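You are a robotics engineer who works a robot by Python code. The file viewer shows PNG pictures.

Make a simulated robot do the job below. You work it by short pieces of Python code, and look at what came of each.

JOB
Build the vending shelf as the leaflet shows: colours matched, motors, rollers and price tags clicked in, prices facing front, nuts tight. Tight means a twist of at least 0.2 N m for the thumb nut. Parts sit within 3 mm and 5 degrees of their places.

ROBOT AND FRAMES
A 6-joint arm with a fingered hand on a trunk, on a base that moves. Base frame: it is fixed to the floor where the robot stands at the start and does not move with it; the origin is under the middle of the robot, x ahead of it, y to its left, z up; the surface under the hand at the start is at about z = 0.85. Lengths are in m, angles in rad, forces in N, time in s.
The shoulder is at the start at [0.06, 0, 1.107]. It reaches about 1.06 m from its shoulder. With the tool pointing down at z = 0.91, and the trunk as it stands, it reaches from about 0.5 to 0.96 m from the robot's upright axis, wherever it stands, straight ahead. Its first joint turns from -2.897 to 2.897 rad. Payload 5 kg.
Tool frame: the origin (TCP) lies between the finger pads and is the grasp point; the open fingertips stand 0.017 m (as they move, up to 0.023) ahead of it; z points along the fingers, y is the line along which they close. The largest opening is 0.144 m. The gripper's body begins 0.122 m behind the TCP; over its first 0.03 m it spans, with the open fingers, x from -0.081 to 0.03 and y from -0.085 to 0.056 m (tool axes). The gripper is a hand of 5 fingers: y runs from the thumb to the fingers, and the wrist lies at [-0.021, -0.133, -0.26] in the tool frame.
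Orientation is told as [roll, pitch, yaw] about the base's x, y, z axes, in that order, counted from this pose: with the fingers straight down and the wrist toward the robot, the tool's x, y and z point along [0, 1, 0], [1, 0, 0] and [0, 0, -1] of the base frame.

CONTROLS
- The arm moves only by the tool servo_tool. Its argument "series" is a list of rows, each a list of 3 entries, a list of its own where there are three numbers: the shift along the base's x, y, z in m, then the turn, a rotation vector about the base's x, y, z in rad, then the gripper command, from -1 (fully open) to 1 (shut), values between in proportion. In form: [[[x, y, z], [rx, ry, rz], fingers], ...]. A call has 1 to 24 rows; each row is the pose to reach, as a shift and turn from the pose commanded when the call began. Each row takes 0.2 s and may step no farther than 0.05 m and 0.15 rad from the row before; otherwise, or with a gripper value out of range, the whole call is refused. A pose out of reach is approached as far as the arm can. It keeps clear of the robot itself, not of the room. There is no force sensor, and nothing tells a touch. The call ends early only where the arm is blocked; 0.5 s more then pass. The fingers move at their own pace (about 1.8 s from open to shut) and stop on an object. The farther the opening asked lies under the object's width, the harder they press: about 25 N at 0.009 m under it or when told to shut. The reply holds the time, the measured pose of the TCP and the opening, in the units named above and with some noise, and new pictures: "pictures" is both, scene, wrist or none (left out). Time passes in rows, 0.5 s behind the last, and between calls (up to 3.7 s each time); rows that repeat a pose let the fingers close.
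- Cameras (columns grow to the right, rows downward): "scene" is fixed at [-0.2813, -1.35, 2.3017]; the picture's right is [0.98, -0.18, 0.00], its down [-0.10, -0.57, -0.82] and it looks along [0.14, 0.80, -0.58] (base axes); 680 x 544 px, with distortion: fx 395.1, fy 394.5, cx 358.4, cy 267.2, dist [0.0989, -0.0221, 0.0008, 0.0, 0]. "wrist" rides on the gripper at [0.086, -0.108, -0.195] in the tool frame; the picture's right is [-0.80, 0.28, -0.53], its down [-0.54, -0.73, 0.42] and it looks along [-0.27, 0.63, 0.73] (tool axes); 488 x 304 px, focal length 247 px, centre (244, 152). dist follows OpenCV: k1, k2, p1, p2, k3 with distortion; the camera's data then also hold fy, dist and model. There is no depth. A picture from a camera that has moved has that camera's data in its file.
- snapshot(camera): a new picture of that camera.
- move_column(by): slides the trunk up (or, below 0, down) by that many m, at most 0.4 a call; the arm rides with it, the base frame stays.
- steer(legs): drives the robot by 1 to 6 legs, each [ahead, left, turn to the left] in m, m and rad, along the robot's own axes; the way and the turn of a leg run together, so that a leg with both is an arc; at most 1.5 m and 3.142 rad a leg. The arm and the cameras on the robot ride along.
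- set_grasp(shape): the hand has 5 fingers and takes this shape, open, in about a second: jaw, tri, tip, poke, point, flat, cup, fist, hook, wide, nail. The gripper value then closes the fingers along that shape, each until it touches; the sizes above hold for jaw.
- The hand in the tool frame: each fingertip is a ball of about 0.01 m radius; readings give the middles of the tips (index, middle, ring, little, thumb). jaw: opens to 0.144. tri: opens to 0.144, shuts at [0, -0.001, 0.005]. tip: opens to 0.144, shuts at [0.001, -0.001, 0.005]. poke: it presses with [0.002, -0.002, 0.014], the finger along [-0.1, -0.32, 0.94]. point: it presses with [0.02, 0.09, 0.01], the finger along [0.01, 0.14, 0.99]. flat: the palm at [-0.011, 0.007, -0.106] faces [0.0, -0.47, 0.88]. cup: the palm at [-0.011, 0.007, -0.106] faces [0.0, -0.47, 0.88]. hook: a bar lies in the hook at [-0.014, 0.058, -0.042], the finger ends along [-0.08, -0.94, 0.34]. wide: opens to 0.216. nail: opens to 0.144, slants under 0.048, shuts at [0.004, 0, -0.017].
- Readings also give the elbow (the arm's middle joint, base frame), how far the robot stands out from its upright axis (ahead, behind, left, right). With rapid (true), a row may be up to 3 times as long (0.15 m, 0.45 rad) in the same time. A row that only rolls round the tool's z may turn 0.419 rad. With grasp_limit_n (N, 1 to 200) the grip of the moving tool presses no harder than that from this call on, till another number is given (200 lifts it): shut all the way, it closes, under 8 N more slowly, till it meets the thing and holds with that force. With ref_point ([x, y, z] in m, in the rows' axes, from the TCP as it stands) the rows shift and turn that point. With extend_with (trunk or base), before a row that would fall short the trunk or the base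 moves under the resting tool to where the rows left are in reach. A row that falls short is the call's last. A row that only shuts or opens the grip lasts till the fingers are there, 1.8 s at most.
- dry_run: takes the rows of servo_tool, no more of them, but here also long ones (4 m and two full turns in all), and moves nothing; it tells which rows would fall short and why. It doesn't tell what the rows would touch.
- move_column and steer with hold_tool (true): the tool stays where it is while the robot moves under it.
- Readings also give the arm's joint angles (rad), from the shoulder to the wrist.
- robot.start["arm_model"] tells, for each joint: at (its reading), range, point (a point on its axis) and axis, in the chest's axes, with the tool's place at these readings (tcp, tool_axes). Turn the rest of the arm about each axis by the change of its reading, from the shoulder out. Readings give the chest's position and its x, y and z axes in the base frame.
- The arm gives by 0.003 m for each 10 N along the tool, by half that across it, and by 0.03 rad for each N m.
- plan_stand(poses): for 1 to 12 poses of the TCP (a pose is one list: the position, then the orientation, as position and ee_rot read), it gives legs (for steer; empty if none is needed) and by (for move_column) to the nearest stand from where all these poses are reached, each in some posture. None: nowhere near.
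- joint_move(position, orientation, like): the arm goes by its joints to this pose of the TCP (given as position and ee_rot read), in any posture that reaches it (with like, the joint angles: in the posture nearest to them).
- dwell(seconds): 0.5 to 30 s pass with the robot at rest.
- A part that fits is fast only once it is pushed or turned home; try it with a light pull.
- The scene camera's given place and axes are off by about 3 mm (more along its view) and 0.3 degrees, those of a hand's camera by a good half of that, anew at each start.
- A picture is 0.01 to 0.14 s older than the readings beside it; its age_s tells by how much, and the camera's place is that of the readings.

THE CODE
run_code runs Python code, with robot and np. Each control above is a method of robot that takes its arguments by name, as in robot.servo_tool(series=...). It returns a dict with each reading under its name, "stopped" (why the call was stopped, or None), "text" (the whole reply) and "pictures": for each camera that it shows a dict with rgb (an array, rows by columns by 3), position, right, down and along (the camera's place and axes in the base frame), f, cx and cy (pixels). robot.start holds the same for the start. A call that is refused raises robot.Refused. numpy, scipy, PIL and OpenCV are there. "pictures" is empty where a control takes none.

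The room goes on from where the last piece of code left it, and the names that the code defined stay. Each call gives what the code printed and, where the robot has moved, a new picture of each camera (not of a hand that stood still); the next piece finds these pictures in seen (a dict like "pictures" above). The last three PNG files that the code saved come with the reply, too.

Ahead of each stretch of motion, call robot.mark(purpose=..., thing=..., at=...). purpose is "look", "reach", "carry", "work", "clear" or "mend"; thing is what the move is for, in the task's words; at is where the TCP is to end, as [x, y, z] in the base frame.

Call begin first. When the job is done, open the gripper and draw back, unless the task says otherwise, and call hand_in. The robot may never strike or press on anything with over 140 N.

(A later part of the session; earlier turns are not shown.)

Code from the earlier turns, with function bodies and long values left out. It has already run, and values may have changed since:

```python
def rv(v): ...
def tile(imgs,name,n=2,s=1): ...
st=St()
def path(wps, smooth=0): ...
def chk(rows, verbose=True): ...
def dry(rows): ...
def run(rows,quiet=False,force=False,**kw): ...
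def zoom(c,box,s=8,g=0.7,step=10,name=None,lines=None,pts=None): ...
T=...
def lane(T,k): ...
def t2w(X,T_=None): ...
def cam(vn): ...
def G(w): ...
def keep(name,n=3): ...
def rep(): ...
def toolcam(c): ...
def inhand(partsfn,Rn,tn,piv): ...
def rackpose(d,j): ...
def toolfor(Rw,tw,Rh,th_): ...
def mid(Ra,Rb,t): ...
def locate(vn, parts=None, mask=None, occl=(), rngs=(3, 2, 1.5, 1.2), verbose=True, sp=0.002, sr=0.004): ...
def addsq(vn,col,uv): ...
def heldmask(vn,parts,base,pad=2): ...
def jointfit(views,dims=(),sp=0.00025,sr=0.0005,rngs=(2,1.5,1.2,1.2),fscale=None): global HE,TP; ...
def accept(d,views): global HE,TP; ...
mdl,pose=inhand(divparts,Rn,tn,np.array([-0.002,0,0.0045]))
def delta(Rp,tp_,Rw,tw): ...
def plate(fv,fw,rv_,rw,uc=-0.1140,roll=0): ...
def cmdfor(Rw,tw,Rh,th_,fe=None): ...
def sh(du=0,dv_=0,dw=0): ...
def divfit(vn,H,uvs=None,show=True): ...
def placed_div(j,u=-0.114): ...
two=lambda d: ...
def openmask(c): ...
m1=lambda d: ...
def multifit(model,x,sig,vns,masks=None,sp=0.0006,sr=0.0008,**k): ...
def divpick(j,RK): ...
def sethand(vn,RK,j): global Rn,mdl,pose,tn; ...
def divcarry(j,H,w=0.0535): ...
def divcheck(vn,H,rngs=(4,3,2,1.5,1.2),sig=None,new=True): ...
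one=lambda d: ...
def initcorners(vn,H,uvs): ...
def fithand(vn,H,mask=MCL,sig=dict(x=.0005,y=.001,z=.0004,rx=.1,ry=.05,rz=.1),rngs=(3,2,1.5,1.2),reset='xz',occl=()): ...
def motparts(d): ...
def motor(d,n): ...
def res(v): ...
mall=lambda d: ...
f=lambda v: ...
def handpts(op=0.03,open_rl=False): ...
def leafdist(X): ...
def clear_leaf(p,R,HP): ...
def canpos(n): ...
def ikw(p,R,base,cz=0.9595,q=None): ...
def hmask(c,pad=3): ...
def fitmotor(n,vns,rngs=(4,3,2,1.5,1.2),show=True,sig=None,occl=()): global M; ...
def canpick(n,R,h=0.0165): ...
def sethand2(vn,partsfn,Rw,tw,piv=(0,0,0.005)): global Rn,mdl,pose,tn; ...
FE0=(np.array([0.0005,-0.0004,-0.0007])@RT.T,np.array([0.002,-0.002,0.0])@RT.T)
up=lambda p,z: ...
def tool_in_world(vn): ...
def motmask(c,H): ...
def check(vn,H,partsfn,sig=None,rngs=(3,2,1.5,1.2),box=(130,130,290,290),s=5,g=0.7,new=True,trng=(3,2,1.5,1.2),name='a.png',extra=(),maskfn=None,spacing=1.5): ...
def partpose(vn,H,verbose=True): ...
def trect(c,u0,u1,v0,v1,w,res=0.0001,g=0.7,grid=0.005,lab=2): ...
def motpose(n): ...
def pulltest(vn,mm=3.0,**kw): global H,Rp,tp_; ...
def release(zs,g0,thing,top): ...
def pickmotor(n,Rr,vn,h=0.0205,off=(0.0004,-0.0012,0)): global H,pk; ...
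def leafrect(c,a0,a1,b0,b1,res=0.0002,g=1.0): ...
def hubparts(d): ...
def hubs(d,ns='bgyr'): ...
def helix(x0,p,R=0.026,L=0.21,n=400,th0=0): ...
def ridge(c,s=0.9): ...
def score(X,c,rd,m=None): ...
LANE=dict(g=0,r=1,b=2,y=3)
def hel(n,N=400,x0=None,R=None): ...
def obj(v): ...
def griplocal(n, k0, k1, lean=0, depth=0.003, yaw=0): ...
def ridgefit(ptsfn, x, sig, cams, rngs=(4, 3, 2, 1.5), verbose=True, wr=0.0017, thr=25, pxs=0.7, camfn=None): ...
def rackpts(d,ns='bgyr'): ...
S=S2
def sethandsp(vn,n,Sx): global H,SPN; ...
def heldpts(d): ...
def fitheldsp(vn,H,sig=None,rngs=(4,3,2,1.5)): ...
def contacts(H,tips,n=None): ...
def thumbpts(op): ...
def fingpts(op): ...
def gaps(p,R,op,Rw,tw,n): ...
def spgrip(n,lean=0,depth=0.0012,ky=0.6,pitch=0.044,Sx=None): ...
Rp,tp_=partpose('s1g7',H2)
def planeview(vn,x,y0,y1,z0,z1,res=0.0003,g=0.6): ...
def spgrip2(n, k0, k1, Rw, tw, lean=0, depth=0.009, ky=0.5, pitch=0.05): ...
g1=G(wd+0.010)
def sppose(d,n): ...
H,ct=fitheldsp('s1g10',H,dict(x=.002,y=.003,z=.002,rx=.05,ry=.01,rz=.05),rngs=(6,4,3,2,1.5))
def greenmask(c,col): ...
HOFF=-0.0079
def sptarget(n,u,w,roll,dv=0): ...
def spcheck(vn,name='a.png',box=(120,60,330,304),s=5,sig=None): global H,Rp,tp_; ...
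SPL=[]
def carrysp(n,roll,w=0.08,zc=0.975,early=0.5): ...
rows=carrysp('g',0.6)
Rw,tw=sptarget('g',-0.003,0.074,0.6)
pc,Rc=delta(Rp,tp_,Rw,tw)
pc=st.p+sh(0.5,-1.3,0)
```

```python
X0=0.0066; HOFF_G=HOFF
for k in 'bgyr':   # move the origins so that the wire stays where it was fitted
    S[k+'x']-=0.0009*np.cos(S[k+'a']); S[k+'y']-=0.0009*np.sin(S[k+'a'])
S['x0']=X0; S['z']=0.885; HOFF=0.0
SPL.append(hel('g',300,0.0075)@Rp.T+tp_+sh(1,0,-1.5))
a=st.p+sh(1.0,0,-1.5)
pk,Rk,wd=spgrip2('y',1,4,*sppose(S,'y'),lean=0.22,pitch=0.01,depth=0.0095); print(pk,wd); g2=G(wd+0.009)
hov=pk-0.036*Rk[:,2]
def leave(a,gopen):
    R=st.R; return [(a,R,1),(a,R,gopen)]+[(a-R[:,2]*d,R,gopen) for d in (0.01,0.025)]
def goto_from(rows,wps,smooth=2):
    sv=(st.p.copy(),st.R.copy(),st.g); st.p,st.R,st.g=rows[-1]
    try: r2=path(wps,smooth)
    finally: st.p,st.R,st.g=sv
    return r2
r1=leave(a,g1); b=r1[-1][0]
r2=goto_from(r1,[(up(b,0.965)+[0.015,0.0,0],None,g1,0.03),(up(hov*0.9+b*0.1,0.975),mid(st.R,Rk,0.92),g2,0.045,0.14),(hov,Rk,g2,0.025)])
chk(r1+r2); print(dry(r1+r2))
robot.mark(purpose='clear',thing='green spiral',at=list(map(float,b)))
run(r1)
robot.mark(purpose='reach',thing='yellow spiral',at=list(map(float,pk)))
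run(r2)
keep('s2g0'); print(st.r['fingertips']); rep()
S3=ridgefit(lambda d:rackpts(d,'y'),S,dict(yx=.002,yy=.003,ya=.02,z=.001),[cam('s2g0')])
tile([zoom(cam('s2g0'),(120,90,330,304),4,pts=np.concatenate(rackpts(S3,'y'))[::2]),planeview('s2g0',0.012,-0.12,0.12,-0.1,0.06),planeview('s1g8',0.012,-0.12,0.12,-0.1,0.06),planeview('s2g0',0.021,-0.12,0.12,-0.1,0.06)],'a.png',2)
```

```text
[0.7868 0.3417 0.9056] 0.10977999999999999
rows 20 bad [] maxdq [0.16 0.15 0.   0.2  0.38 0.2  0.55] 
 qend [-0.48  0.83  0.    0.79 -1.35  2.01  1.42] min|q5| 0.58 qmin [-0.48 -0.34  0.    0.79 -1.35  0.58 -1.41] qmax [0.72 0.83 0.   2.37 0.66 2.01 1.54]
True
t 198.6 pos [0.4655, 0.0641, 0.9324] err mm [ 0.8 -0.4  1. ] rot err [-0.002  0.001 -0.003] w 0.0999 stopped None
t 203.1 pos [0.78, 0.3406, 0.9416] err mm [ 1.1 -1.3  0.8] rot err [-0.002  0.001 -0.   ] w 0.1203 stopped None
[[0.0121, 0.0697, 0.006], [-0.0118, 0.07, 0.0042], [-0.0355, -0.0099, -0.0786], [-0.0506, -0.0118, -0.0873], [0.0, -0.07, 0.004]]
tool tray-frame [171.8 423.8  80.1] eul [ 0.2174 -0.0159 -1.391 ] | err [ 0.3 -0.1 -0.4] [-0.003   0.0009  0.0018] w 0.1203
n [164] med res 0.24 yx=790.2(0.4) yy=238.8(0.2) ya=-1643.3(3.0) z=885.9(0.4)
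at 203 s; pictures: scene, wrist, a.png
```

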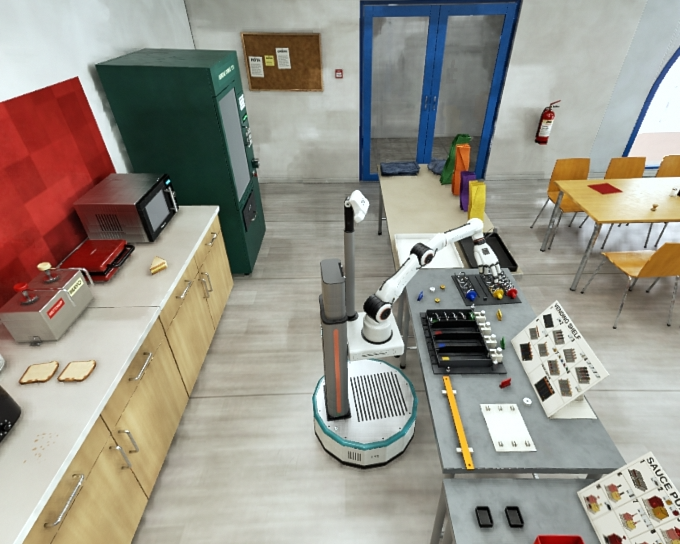

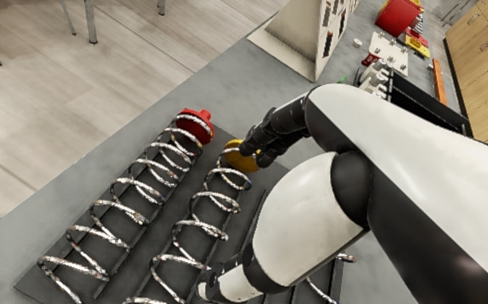

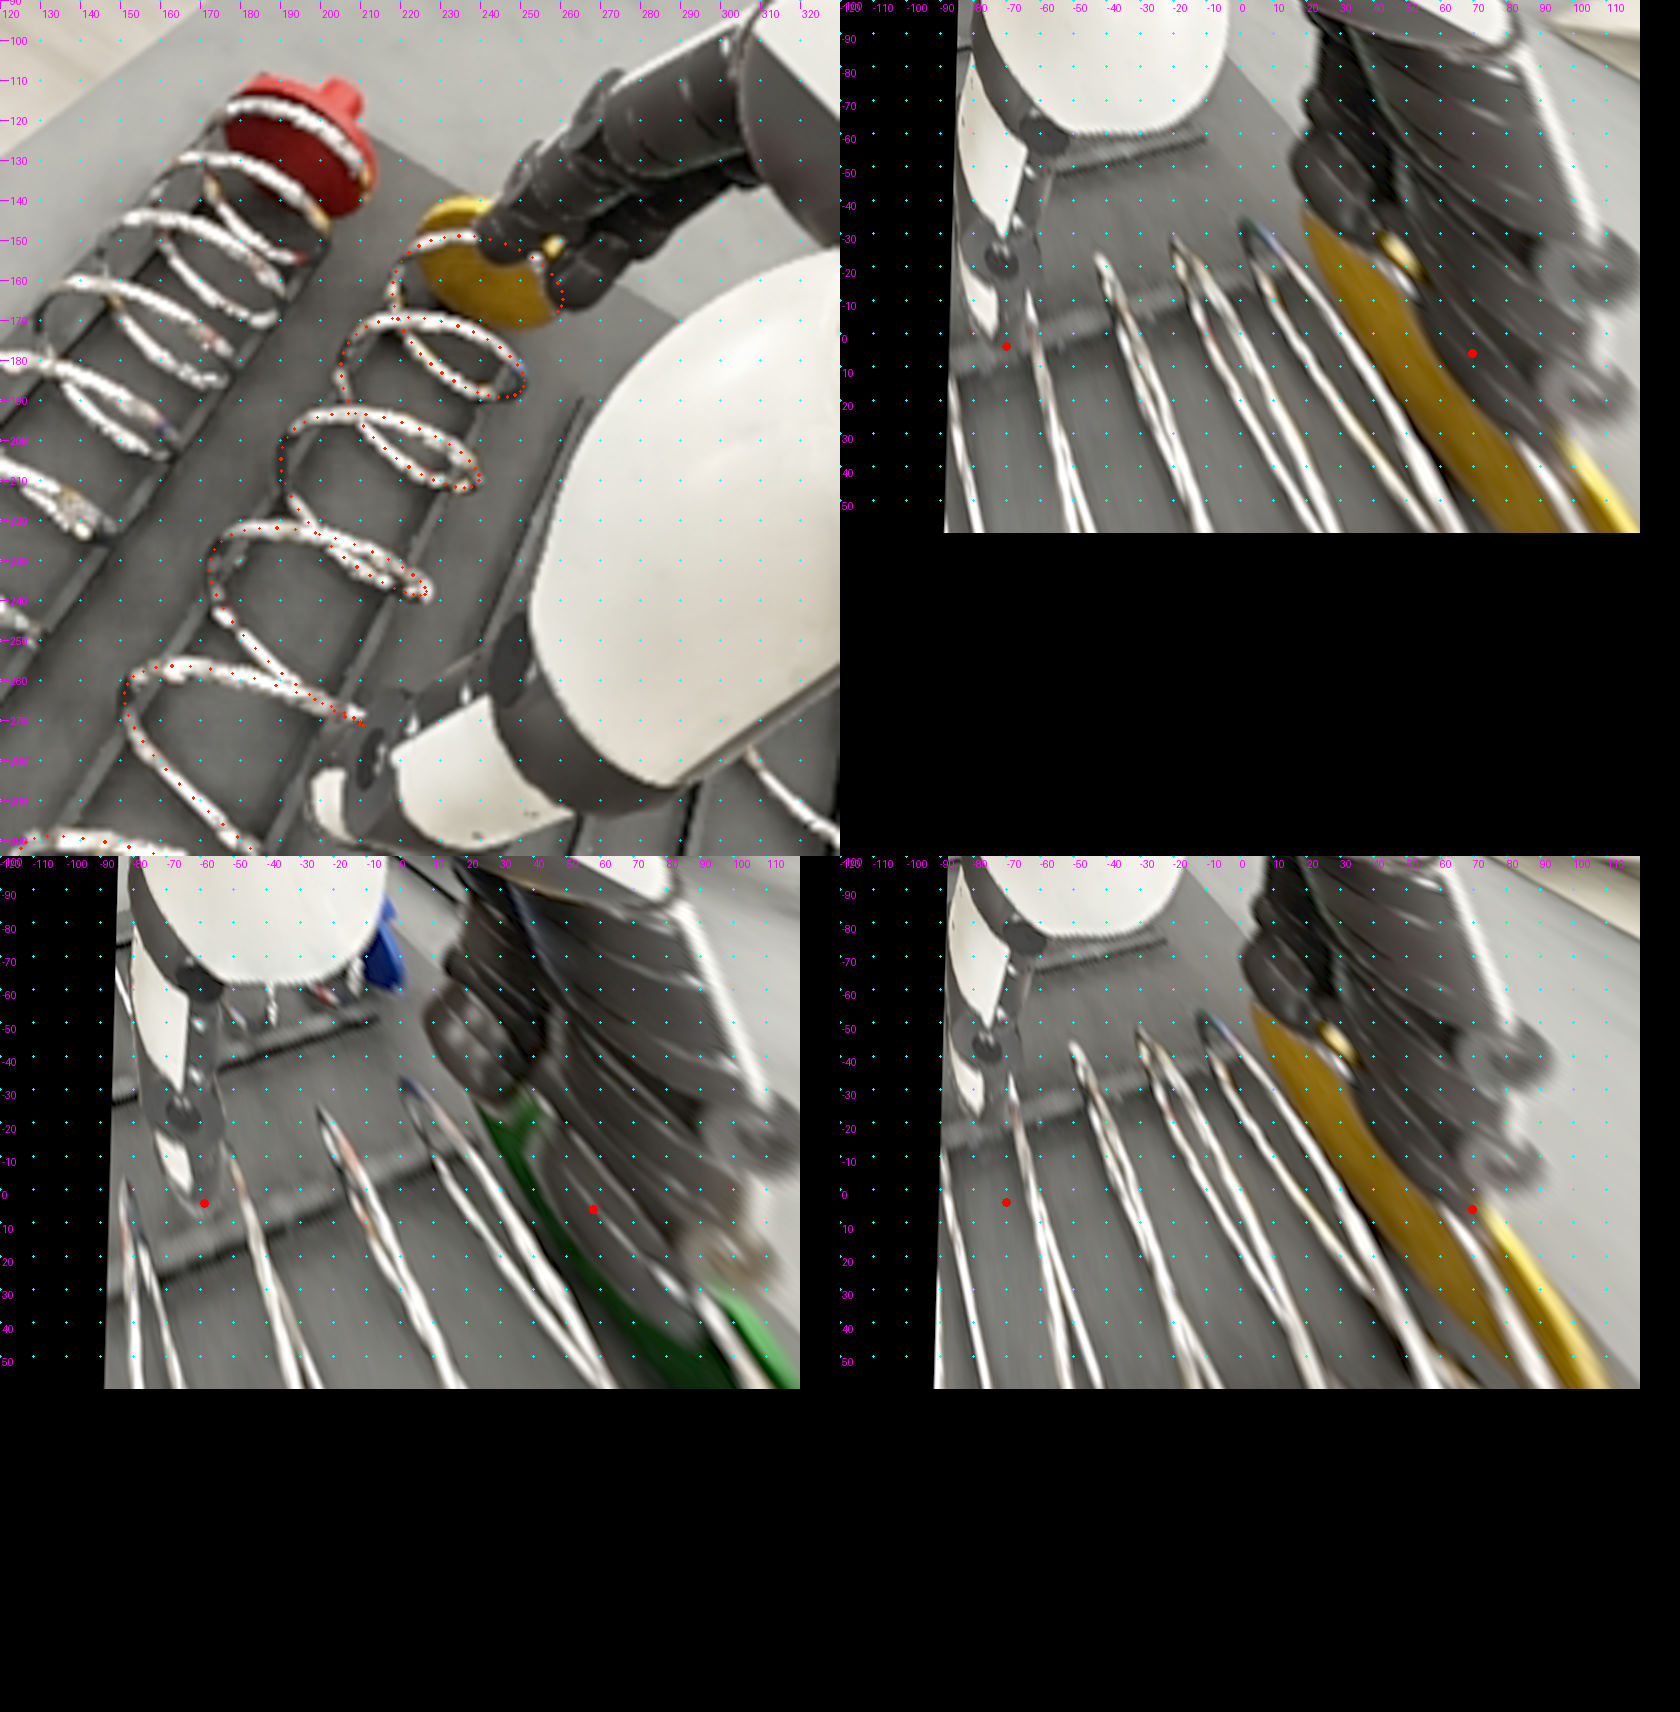

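```python
def picksp(n,k0,k1,Sx,vn,lean,gopen,pitch=0.035,depth=0.0095,ky=0.5,back=0.0015,force=5):
    global H,S3,ct
    Sx=dict(Sx); Sx['z']=0.885
    pk,Rk,wd=spgrip2(n,k0,k1,*sppose(Sx,n),lean=lean,pitch=pitch,depth=depth,ky=ky); pk=pk-[0.0012,-0.0005,0]-back*Rk[:,1]
    robot.mark(purpose='reach',thing=NAME[n]+' spiral',at=list(map(float,pk)))
    rows=path([(pk-0.02*Rk[:,2],Rk,gopen,0.02,0.08),(pk,Rk,gopen,0.008)])
    run(rows+[(pk,Rk,1),(pk,Rk,1)],grasp_limit_n=force)
    keep(vn); rep()
    S3=ridgefit(lambda d:rackpts(d,n),Sx,{n+'x':.002,n+'y':.004,n+'a':.02,'z':.001},[cam(vn)],rngs=(6,4,3,2,1.5))
    sethandsp(vn,n,S3); H,ct=fitheldsp(vn,H,dict(x=.001,y=.002,z=.001,rx=.03,ry=.005,rz=.03)); contacts(H,st.r['fingertips'])
NAME=dict(g='green',r='red',b='blue',y='yellow')
def liftcheck(vn,n):
    global H,ct
    robot.mark(purpose='carry',thing=NAME[n]+' spiral',at=list(map(float,t2w([-0.11,lane(T,LANE[n]),0.05]))))
    run(path([(st.p+[0,0,0.007],None,1,0.0035)]))
    keep(vn); H,ct=fitheldsp(vn,H,dict(x=.002,y=.003,z=.002,rx=.05,ry=.005,rz=.05),rngs=(6,4,3,2,1.5)); partpose(vn,H); contacts(H,st.r['fingertips'])
    zoom(ct,(120,90,330,304),4,pts=heldpts(H)[0][::2],name='a.png')
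picksp('y',1,4,S3,'s2g1',0.22,g2)
liftcheck('s2g2','y')
```

```text
t 205.6 pos [0.7869, 0.3426, 0.9065] err mm [ 0.8 -1.8  0.8] rot err [-0.005 -0.001  0.   ] w 0.1096 stopped None
tool tray-frame [178.4 426.9  44.7] eul [ 0.2205  0.0083 -1.3904] | err [ 0.2 -0.5 -0.6] [-0.0026 -0.0023 -0.0009] w 0.1096
n [138] med res 0.25 yx=791.2(0.3) yy=240.8(0.2) ya=-1632.1(2.6) z=885.6(0.4)
n [145] med res 0.24 x=0.1(0.2) y=-0.1(0.2) z=0.2(0.4) rx=-4.9(3.7) ry=0.0(5.0) rz=0.6(2.6)
index tip [13.6 62.   6. ] to wire [  4.1 -11.5  -8.1] dist 14.6 elev deg 34 turn 1.31
middle tip [-12.1  64.2   5.2] to wire [-6.2 -8.6 -3.7] dist 11.3 elev deg 19 turn 1.08
thumb tip [  0.3 -65.5   4.4] to wire [-0.5 12.1 -5. ] dist 13.1 elev deg 23 turn 4.14
t 206.5 pos [0.7894, 0.3428, 0.9137] err mm [ 3.3 -1.6  1. ] rot err [-0.003 -0.003 -0.002] w 0.1055 stopped None
n [140] med res 0.23 x=-1.6(0.2) y=0.9(0.2) z=-0.3(0.5) rx=-2.1(3.7) ry=-0.2(5.0) rz=12.5(2.7)
part at [196.6 323.7  33.3] rot [ 0.0031  0.0025 -1.5018]
index tip [11.7 61.7  6.2] to wire [  4.6 -10.1  -7.9] dist 13.6 elev deg 35 turn 1.32
middle tip [-12.   63.1   6.2] to wire [-7.4 -7.  -6.3] dist 12.0 elev deg 32 turn 1.09
thumb tip [ -0.2 -63.7   4. ] to wire [-0.9 11.2 -5.4] dist 12.5 elev deg 26 turn 4.14
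at 206 s; pictures: scene, wrist, a.png
```

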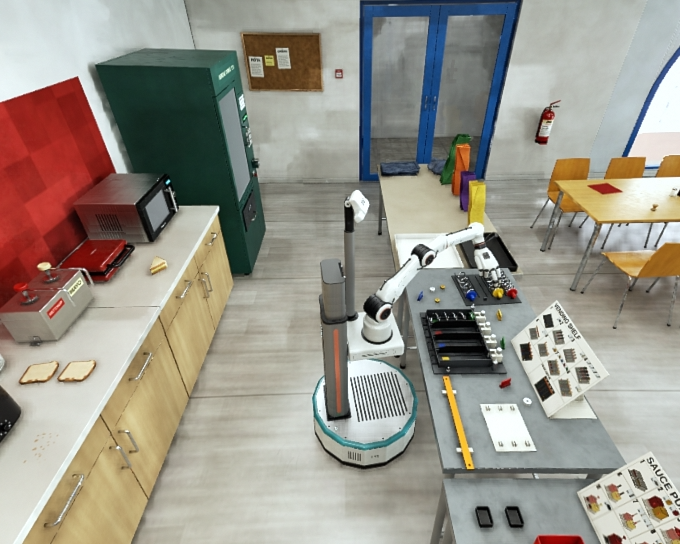

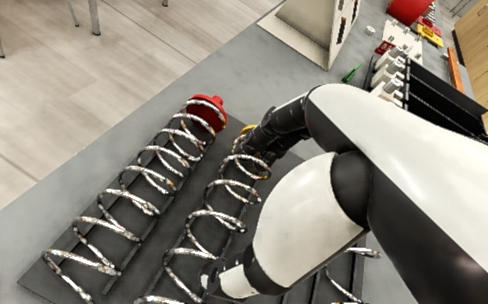

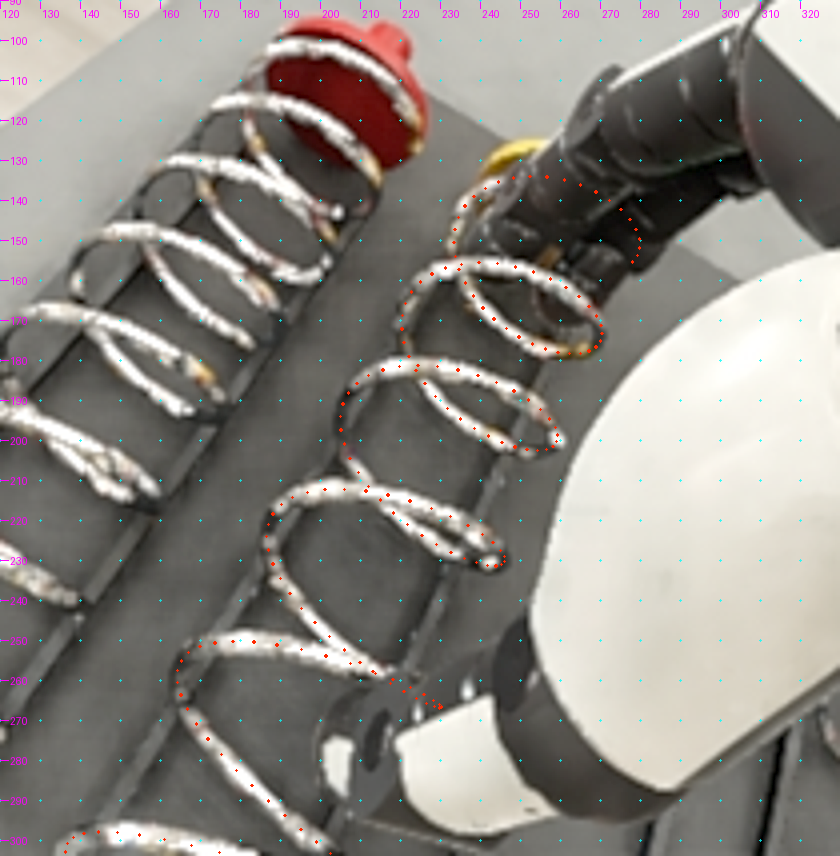

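```python
rows=carrysp('y',0.0)
run(rows+[rows[-1]])
spcheck('s2p0'); rep(); print(st.r['fingertips'])
```

```text
rows 26 bad [] maxdq [0.11 0.14 0.   0.21 0.18 0.18 0.29] 
 qend [ 1.09  0.03  0.    1.89  0.33  1.37 -1.64] min|q5| 0.75 qmin [-0.48 -0.24  0.    0.71 -1.36  0.75 -1.64] qmax [1.09 0.85 0.   2.06 0.34 2.06 1.48]
t 210.1 pos [0.6039, 0.0554, 1.0006] err mm [ 1.4 -2.6  1.7] rot err [-0.006  0.    -0.004] w 0.1035 stopped None
t 213.0 pos [0.4236, -0.1758, 0.9609] err mm [ 1.4 -2.7  0.4] rot err [ 0.003  0.    -0.007] w 0.1035 stopped None
n [144] med res 0.26 x=-3.8(0.2) y=1.5(0.2) z=-0.6(0.4) rx=2.9(3.3) ry=-1.0(5.0) rz=12.8(2.9)
n [2085] med res 0.26 a=-0.2(0.2) b=-0.1(0.2) c=-0.3(0.2) d=0.9(0.5) e=0.3(0.7) f=-1.3(0.3)
hub [  -2.5 -132.3   78.3] front [-225.1 -130.7   79.8] yaw -0.0069 pitch(hub up) -0.0070 roll 0.001
tool tray-frame [-106.7 -139.    99. ] eul [0.222  0.0092 0.1042] | err [ 1.1 -2.1 -1.2] [ 0.003  -0.0003 -0.0063] w 0.1035
[[0.0117, 0.0617, 0.0062], [-0.012, 0.0631, 0.0062], [-0.0353, -0.0067, -0.0908], [-0.052, -0.0082, -0.0975], [-0.0002, -0.0632, 0.004]]
at 213 s; pictures: scene, wrist, a.png
```

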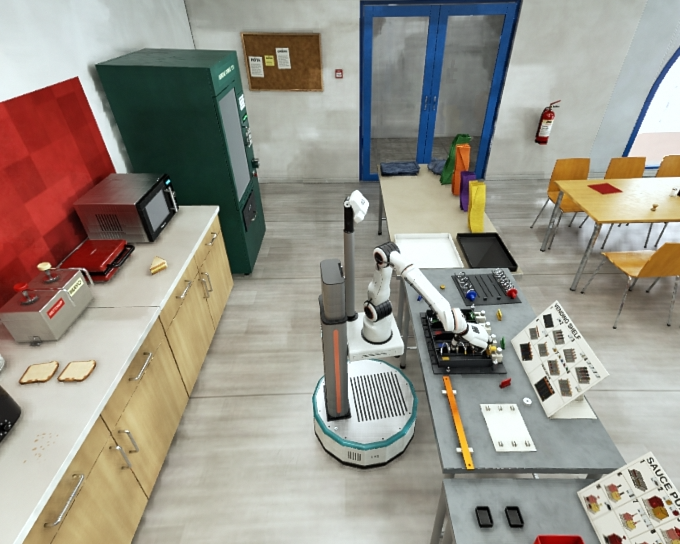

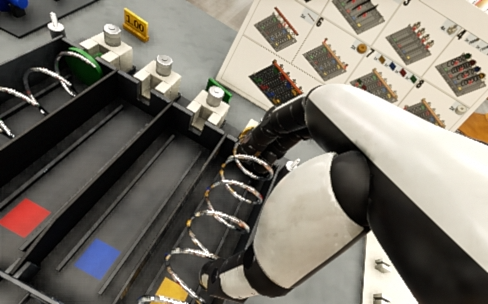

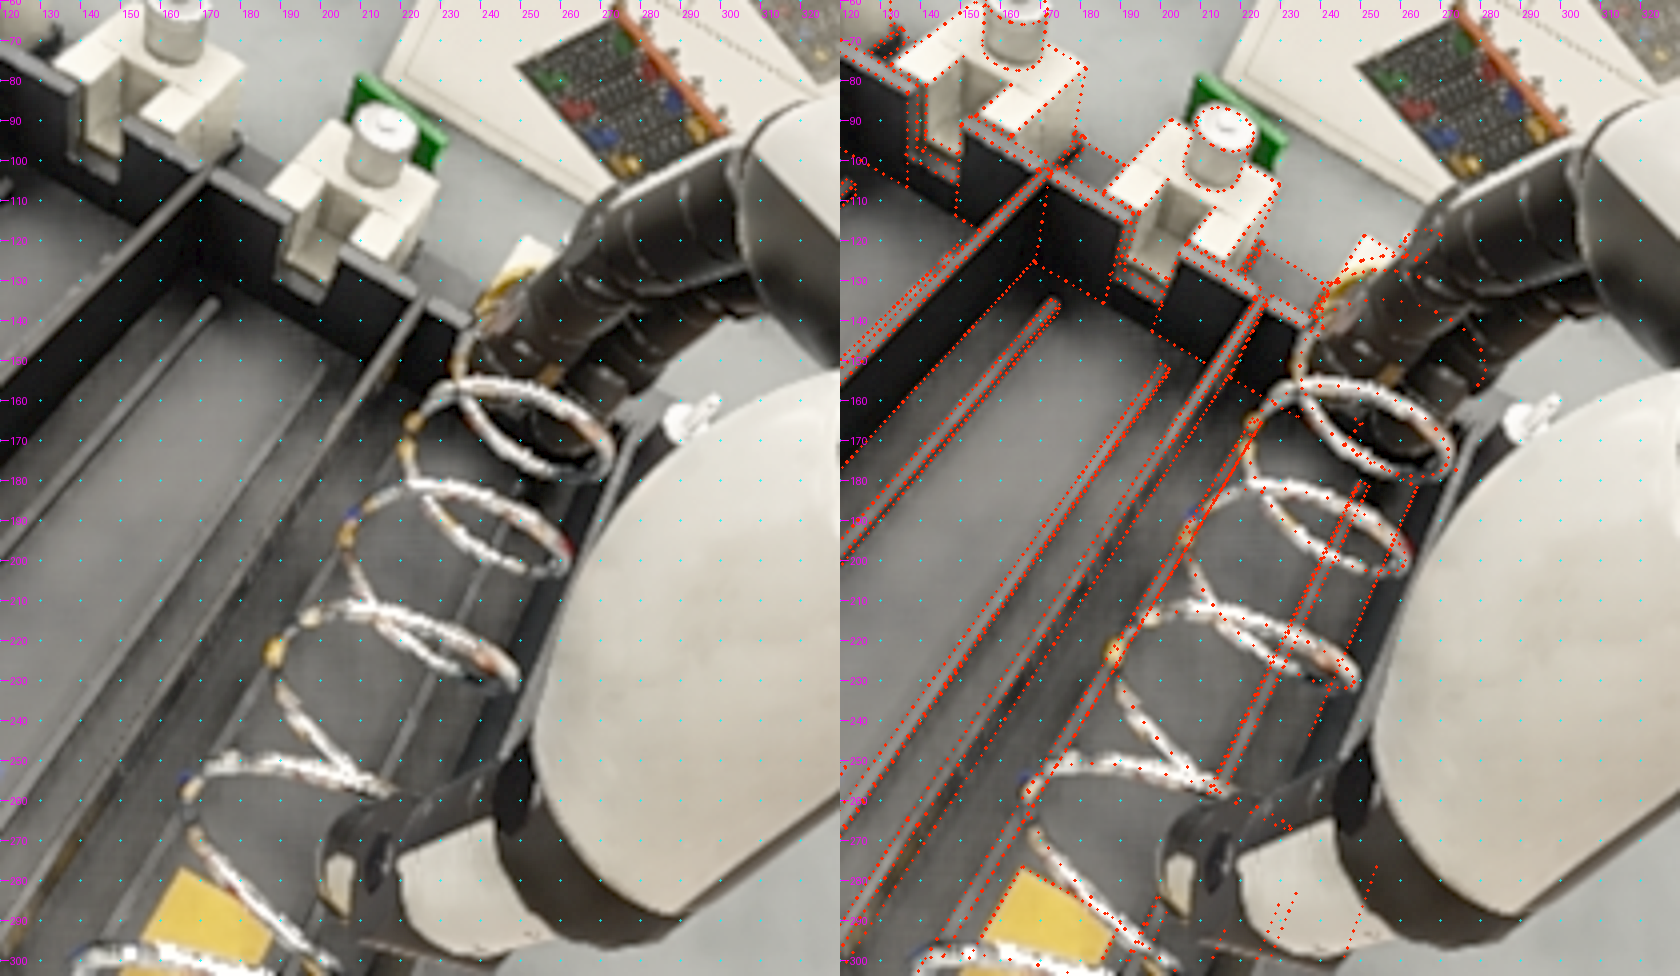

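```python
H0=dict(x=0,y=0,z=0,rx=0,ry=-0.12,rz=0.012)
Hs,ct=fitheldsp('s2p0',H0,dict(x=.0004,y=.0006,z=.0005,rx=.03,ry=.2,rz=.03),rngs=(4,3,2,1.5))
Rp2,tp2=partpose('s2p0',Hs)
c=cam('s2p0')
tile([zoom(c,(0,20,130,150),7,0.6)],'b.png',1)
```

```text
n [143] med res 0.32 x=-0.0(0.4) y=0.8(0.2) z=-0.8(0.3) rx=21.6(4.2) ry=-227.6(24.7) rz=20.4(3.2)
part at [  -3.5 -132.4   77.7] rot [-0.227   0.0041 -0.0082]
at 213 s; pictures: b.png
```

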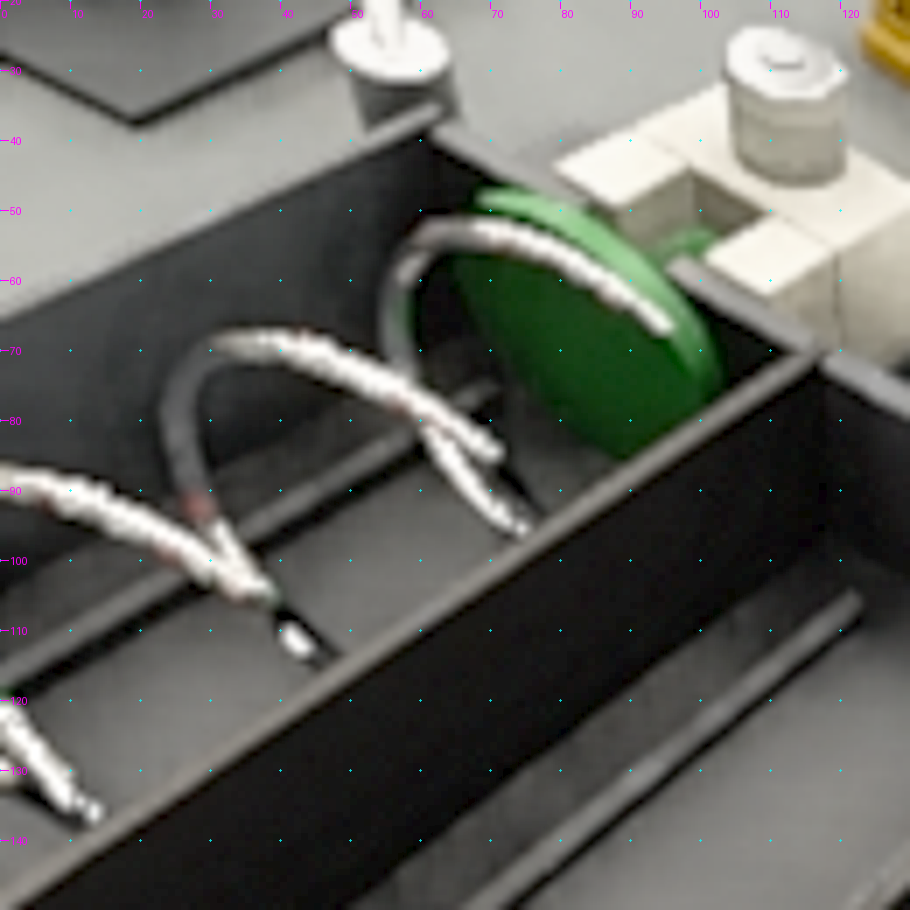

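```python
HOFF=-0.0011
Rw,tw=sptarget('y',-0.003,0.064,0.19,-0.0004)
pc,Rc=delta(Rp,tp_,Rw,tw)
run(path([(pc+[0,0,0.012],Rc,1,0.006,0.07),(pc,Rc,1,0.006)]))
spcheck('s2p1'); rep(); print(st.r['fingertips'])
```

```text
t 214.9 pos [0.4245, -0.1764, 0.9449] err mm [ 1.8 -2.9  0.8] rot err [-0.003  0.    -0.004] w 0.1031 stopped None
n [163] med res 0.26 x=-3.5(0.2) y=1.2(0.2) z=-1.0(0.4) rx=6.3(3.2) ry=-0.7(5.0) rz=9.6(3.0)
n [1917] med res 0.23 a=-0.5(0.2) b=-0.2(0.1) c=-0.6(0.2) d=0.6(0.5) e=-0.9(0.6) f=0.8(0.4)
hub [  -3.2 -126.5   65. ] front [-225.8 -128.3   65.3] yaw 0.0078 pitch(hub up) -0.0011 roll 0.184
tool tray-frame [-106.  -138.4   83. ] eul [ 0.4039 -0.0173  0.1111] | err [ 1.2 -1.2 -0.8] [-0.0027  0.0016 -0.0048] w 0.1031
[[0.0117, 0.0617, 0.0062], [-0.0115, 0.0616, 0.0054], [-0.0353, -0.0067, -0.0908], [-0.052, -0.0082, -0.0975], [-0.0002, -0.0632, 0.004]]
at 215 s; pictures: scene, wrist, a.png
```

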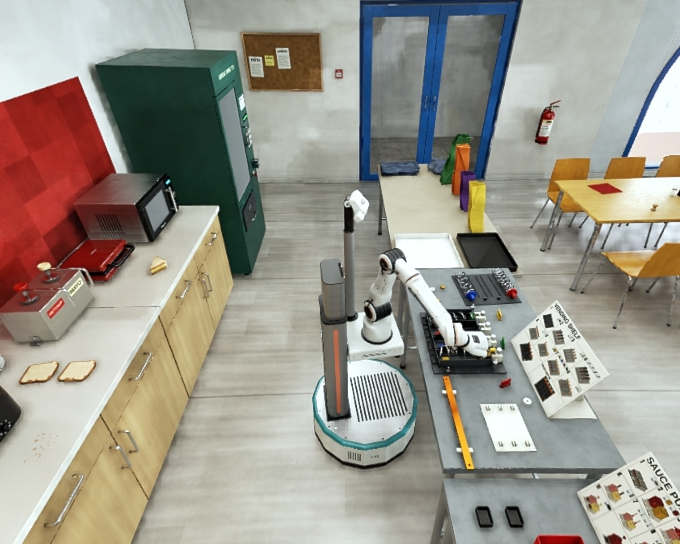

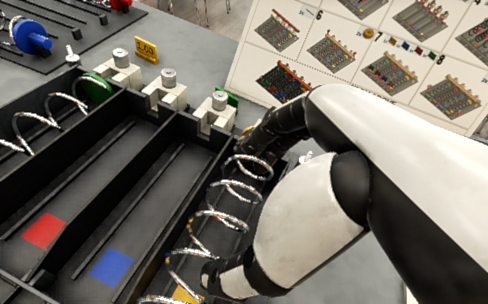

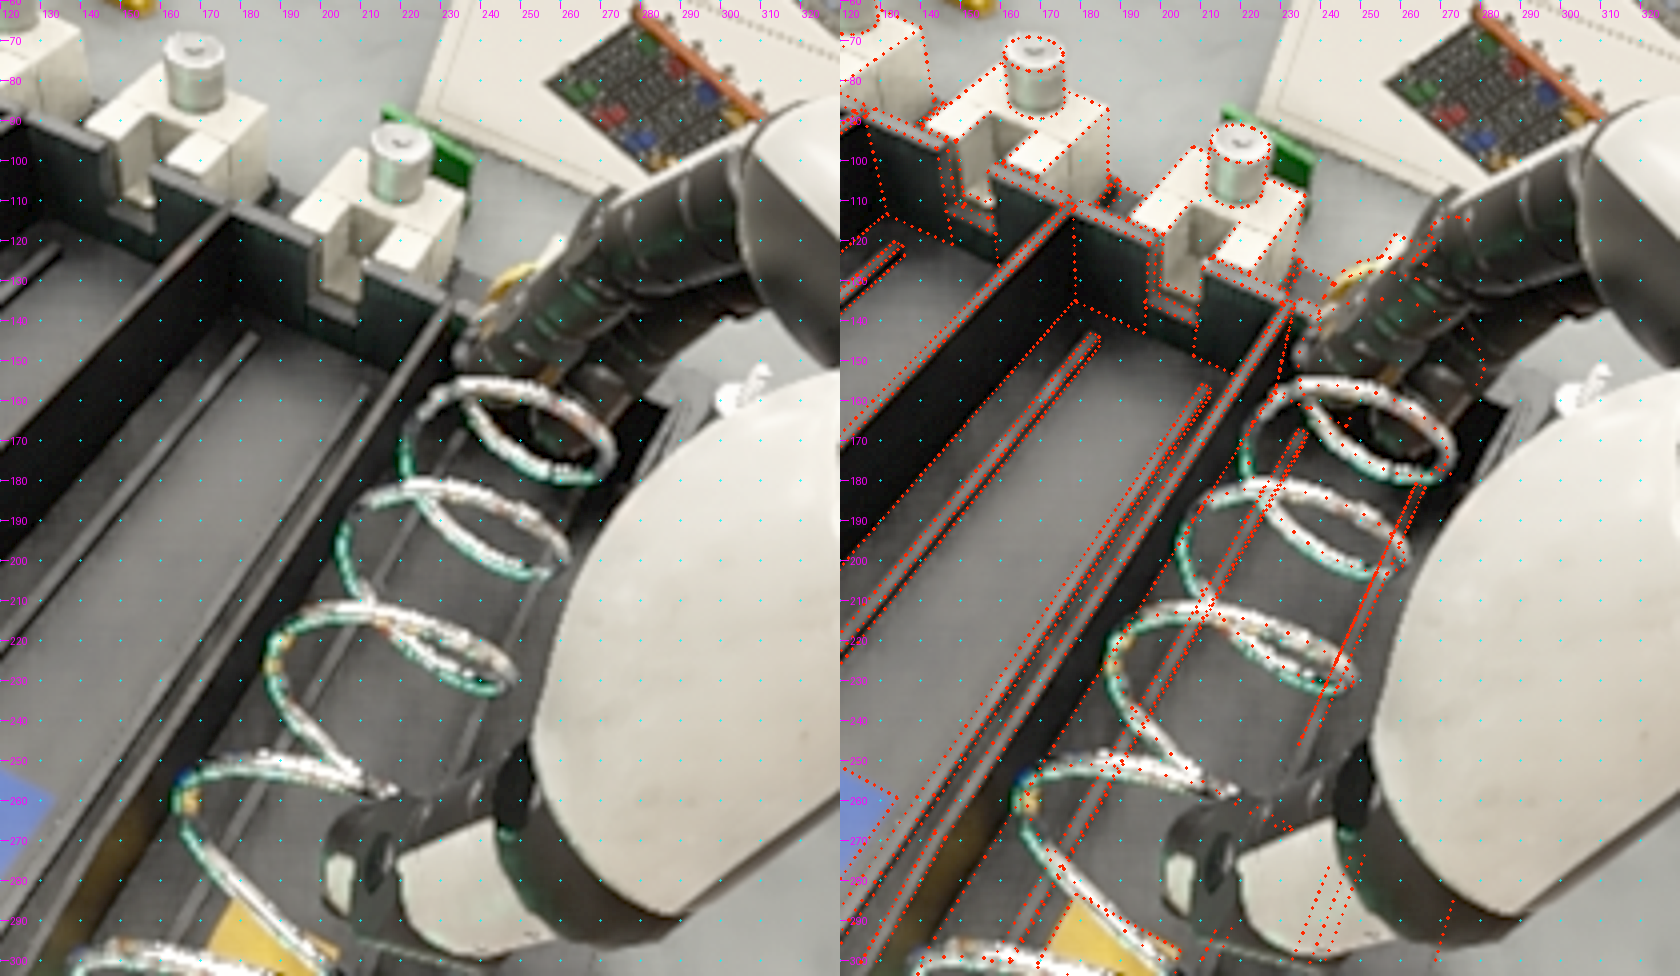

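```python
Rw,tw=sptarget('y',-0.003,0.060,0.19,-0.0003)
pc,Rc=delta(Rp,tp_,Rw,tw)
run(path([(pc,Rc,1,0.005),(pc+[0,0,-0.0295],Rc,1,0.004)]))
spcheck('s2p2'); rep(); print(st.r['fingertips'])
```

```text
t 217.2 pos [0.4252, -0.1749, 0.9108] err mm [ 2.5 -0.8  1.3] rot err [-0.    -0.004 -0.003] w 0.103 stopped None
n [124] med res 0.26 x=-3.2(0.3) y=1.2(0.2) z=-1.3(0.4) rx=7.6(3.8) ry=-0.5(5.0) rz=16.0(4.2)
n [2033] med res 0.27 a=-0.1(0.2) b=-1.8(0.1) c=-1.4(0.1) d=2.0(0.4) e=-0.3(0.6) f=0.5(0.3)
hub [  -2.4 -127.5   30.7] front [-225.  -126.3   31.1] yaw -0.0054 pitch(hub up) -0.0018 roll 0.194
tool tray-frame [-105.7 -137.1   49.3] eul [ 0.4122 -0.0222  0.1034] | err [1.4 0.8 0.1] [ 0.0002 -0.0012 -0.0045] w 0.103
[[0.0117, 0.0617, 0.0062], [-0.0115, 0.0616, 0.0054], [-0.0353, -0.0067, -0.0908], [-0.052, -0.0082, -0.0975], [-0.0002, -0.0632, 0.004]]
at 217 s; pictures: scene, wrist, a.png
```

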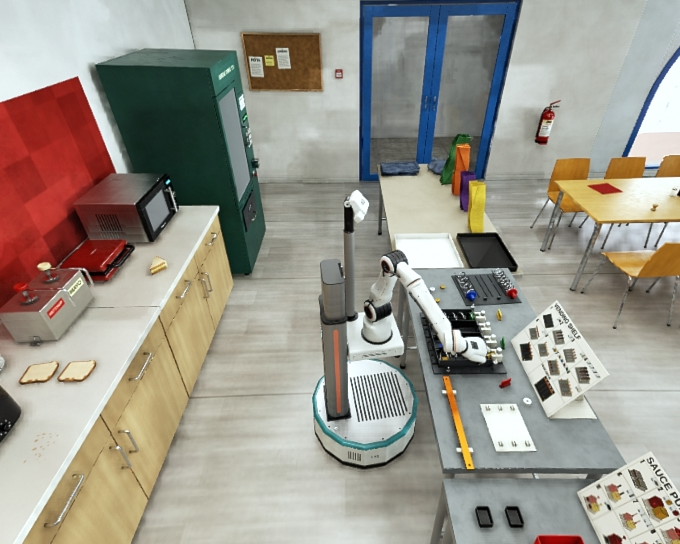

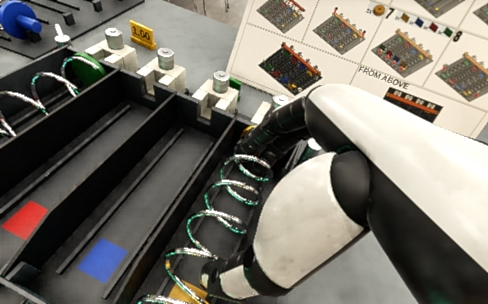

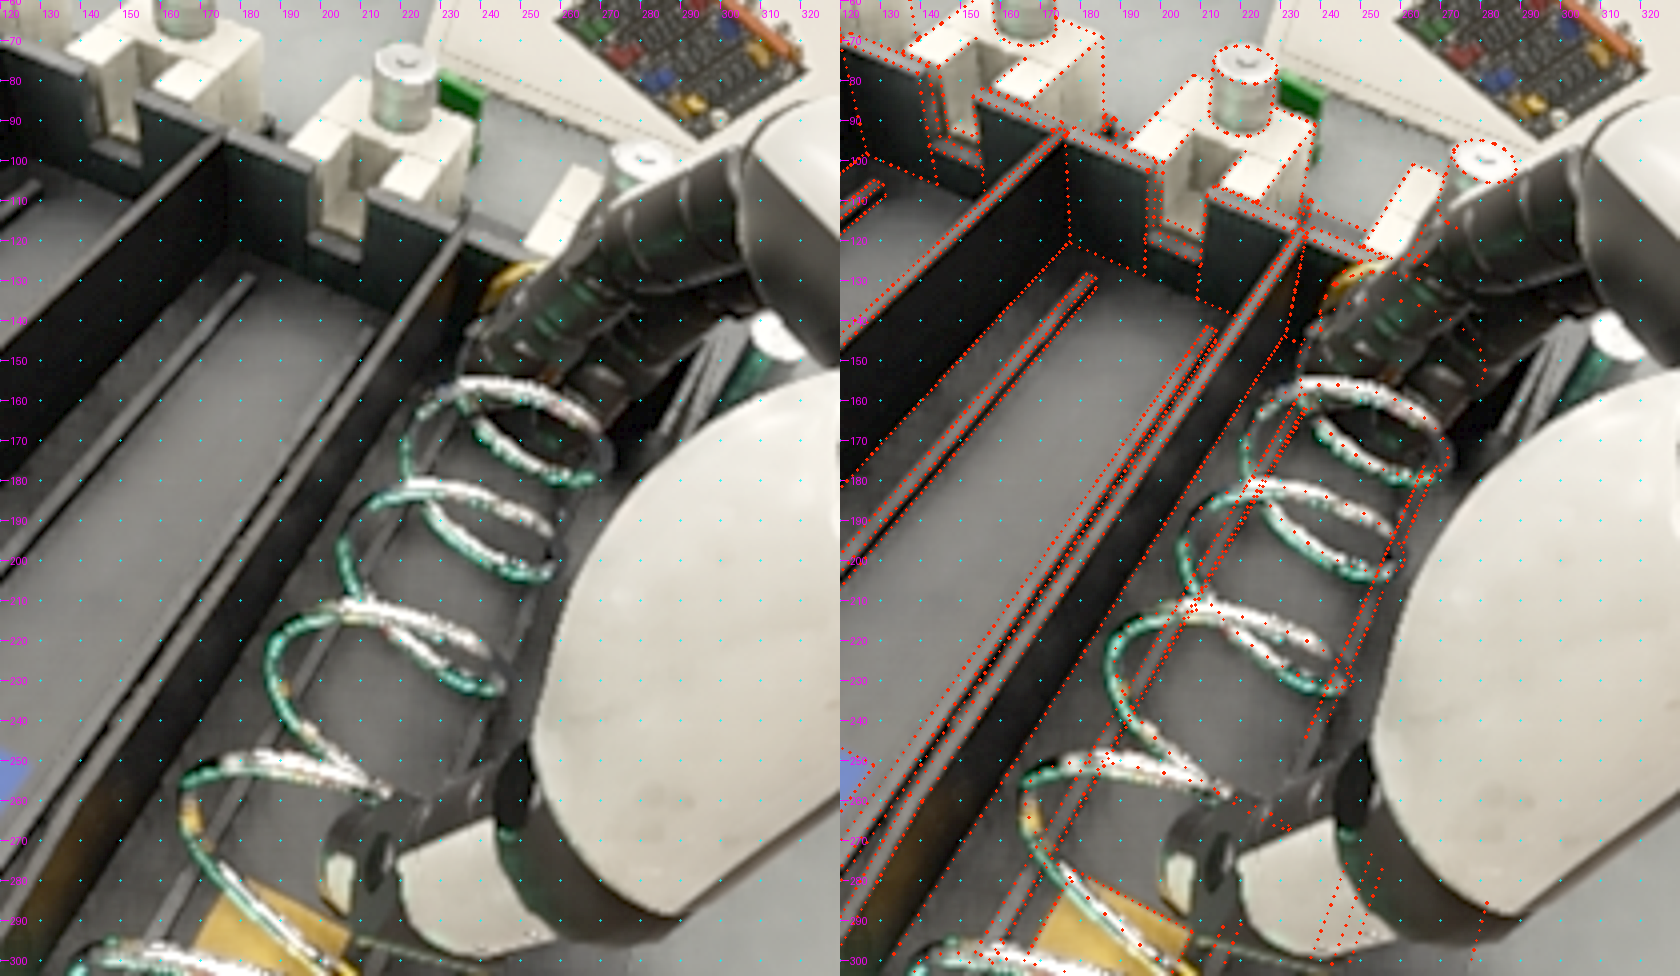

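```python
Sr=ridgefit(lambda d:rackpts(d,'r'),S,dict(rx=.002,ry=.003,ra=.02),[cam(v) for v in ['s2g0','s2g1','s1g8']])
S.update({k:Sr[k] for k in ['rx','ry','ra']})
for lean in [0.35,0.4,0.45,0.5]:
    pk,Rk,wd=spgrip2('r',1,5,*sppose(S,'r'),lean=lean,pitch=0.02,depth=0.009,ky=0.7)
    hov=pk-0.036*Rk[:,2]
    print(lean,pk.round(4),wd,dry([(up(st.p,1.0),st.R,0),(np.array([0.65,0.1,1.0]),mid(st.R,Rk,0.6),0),(hov,Rk,0),(pk,Rk,0),(pk+[0,0,0.04],Rk,0)]))
```

```text
n [180, 193, 160] med res 0.47 rx=866.6(0.2) ry=233.2(0.0) ra=-1641.5(1.8)
DRY: would fall short: row 5 (row 5: the arm is stretched; short by 0.004 m and 0.0 rad; another posture of the arm reaches the last pose; with extend_with the robot looks for a place from which the rows are in reach)
fingertips at the last pose, as now bent (base frame): [[0.877, 0.262, 0.945], [0.854, 0.261, 0.937], [0.797, 0.33, 1.019], [0.779, 0.331, 1.019], [0.86, 0.387, 0.94]]
0.35 [0.8598 0.3255 0.9045] 0.10978 False
0.4 [0.8588 0.3253 0.9038] 0.10978 True
0.45 [0.8579 0.3252 0.9031] 0.10978 True
0.5 [0.857  0.325  0.9023] 0.10978 True
at 217 s; pictures: scene, wrist
```

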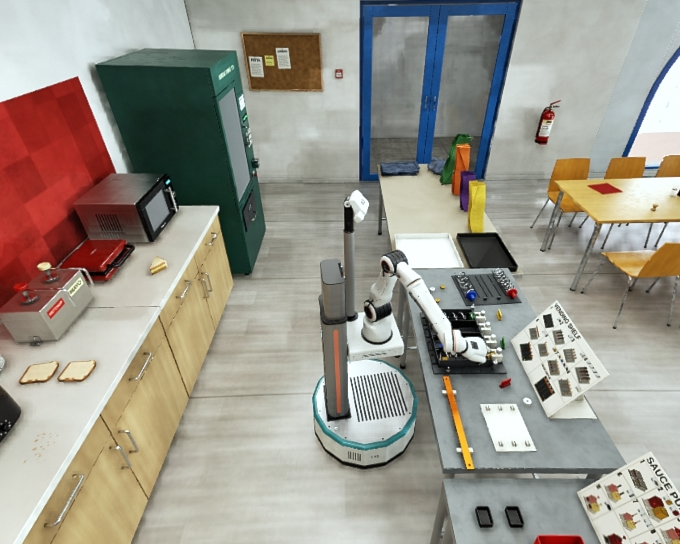

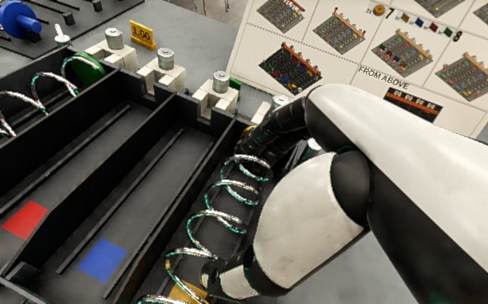

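```python
SPL.append(hel('y',300)@Rp.T+tp_+sh(0,0,-1.2))
a=st.p+sh(0,0,-1.2)
pk,Rk,wd=spgrip2('r',1,5,*sppose(S,'r'),lean=0.4,pitch=0.02,depth=0.009,ky=0.7); g3=G(0.1105)
hov=pk-0.032*Rk[:,2]
r1=leave(a,G(0.116)); b=r1[-1][0]
r2=goto_from(r1,[(up(b,0.965)+[0.02,0.01,0],None,None,0.03),(up(hov*0.9+b*0.1,0.972)+[-0.01,0,0],mid(st.R,Rk,0.92),g3,0.048,0.14),(hov,Rk,g3,0.025)])
chk(r1+r2); print(dry(r1+r2),min(clear_leaf(p,R,handpts(0.115)) for p,R,g in r2))
robot.mark(purpose='clear',thing='yellow spiral',at=list(map(float,b)))
run(r1); keep('s2p3')
robot.mark(purpose='reach',thing='red spiral',at=list(map(float,pk)))
run(r2)
keep('s3g0'); print(st.r['fingertips']); rep()
S3=ridgefit(lambda d:rackpts(d,'r'),S,dict(rx=.002,ry=.003,ra=.02,z=.001),[cam('s3g0')])
tile([zoom(cam('s3g0'),(120,90,330,304),4,pts=np.concatenate(rackpts(S3,'r'))[::2]),zoom(cam('s2p3'),(120,90,330,304),4,pts=SPL[-1])],'a.png',2)
```

```text
rows 22 bad [] maxdq [0.18 0.15 0.   0.2  0.46 0.21 0.63] 
 qend [-0.45  0.9   0.    0.74 -1.33  1.8   1.61] min|q5| 0.48 qmin [-0.45 -0.2   0.    0.74 -1.33  0.48 -1.75] qmax [1.15 0.9  0.   2.16 0.57 1.8  1.73]
True 0.10910058673797395
t 219.3 pos [0.4224, -0.1838, 0.9337] err mm [0.5 0.3 2.5] rot err [-0.002 -0.001 -0.006] w 0.1157 stopped None
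t 223.9 pos [0.8499, 0.3262, 0.9335] err mm [3.5 0.6 0.2] rot err [-0.003  0.001  0.001] w 0.1105 stopped None
[[0.0134, 0.0651, 0.0066], [-0.0123, 0.0658, 0.0064], [-0.0346, -0.0099, -0.0786], [-0.051, -0.0122, -0.0877], [0.0003, -0.0665, 0.004]]
tool tray-frame [243.  419.2  74.1] eul [ 0.3964 -0.0289 -1.3874] | err [2.4 1.8 1.1] [-0.0043  0.0003  0.0003] w 0.1105
n [158] med res 0.25 rx=867.5(0.4) ry=232.4(0.2) ra=-1642.4(3.3) z=886.6(0.4)
at 224 s; pictures: scene, wrist, a.png
```

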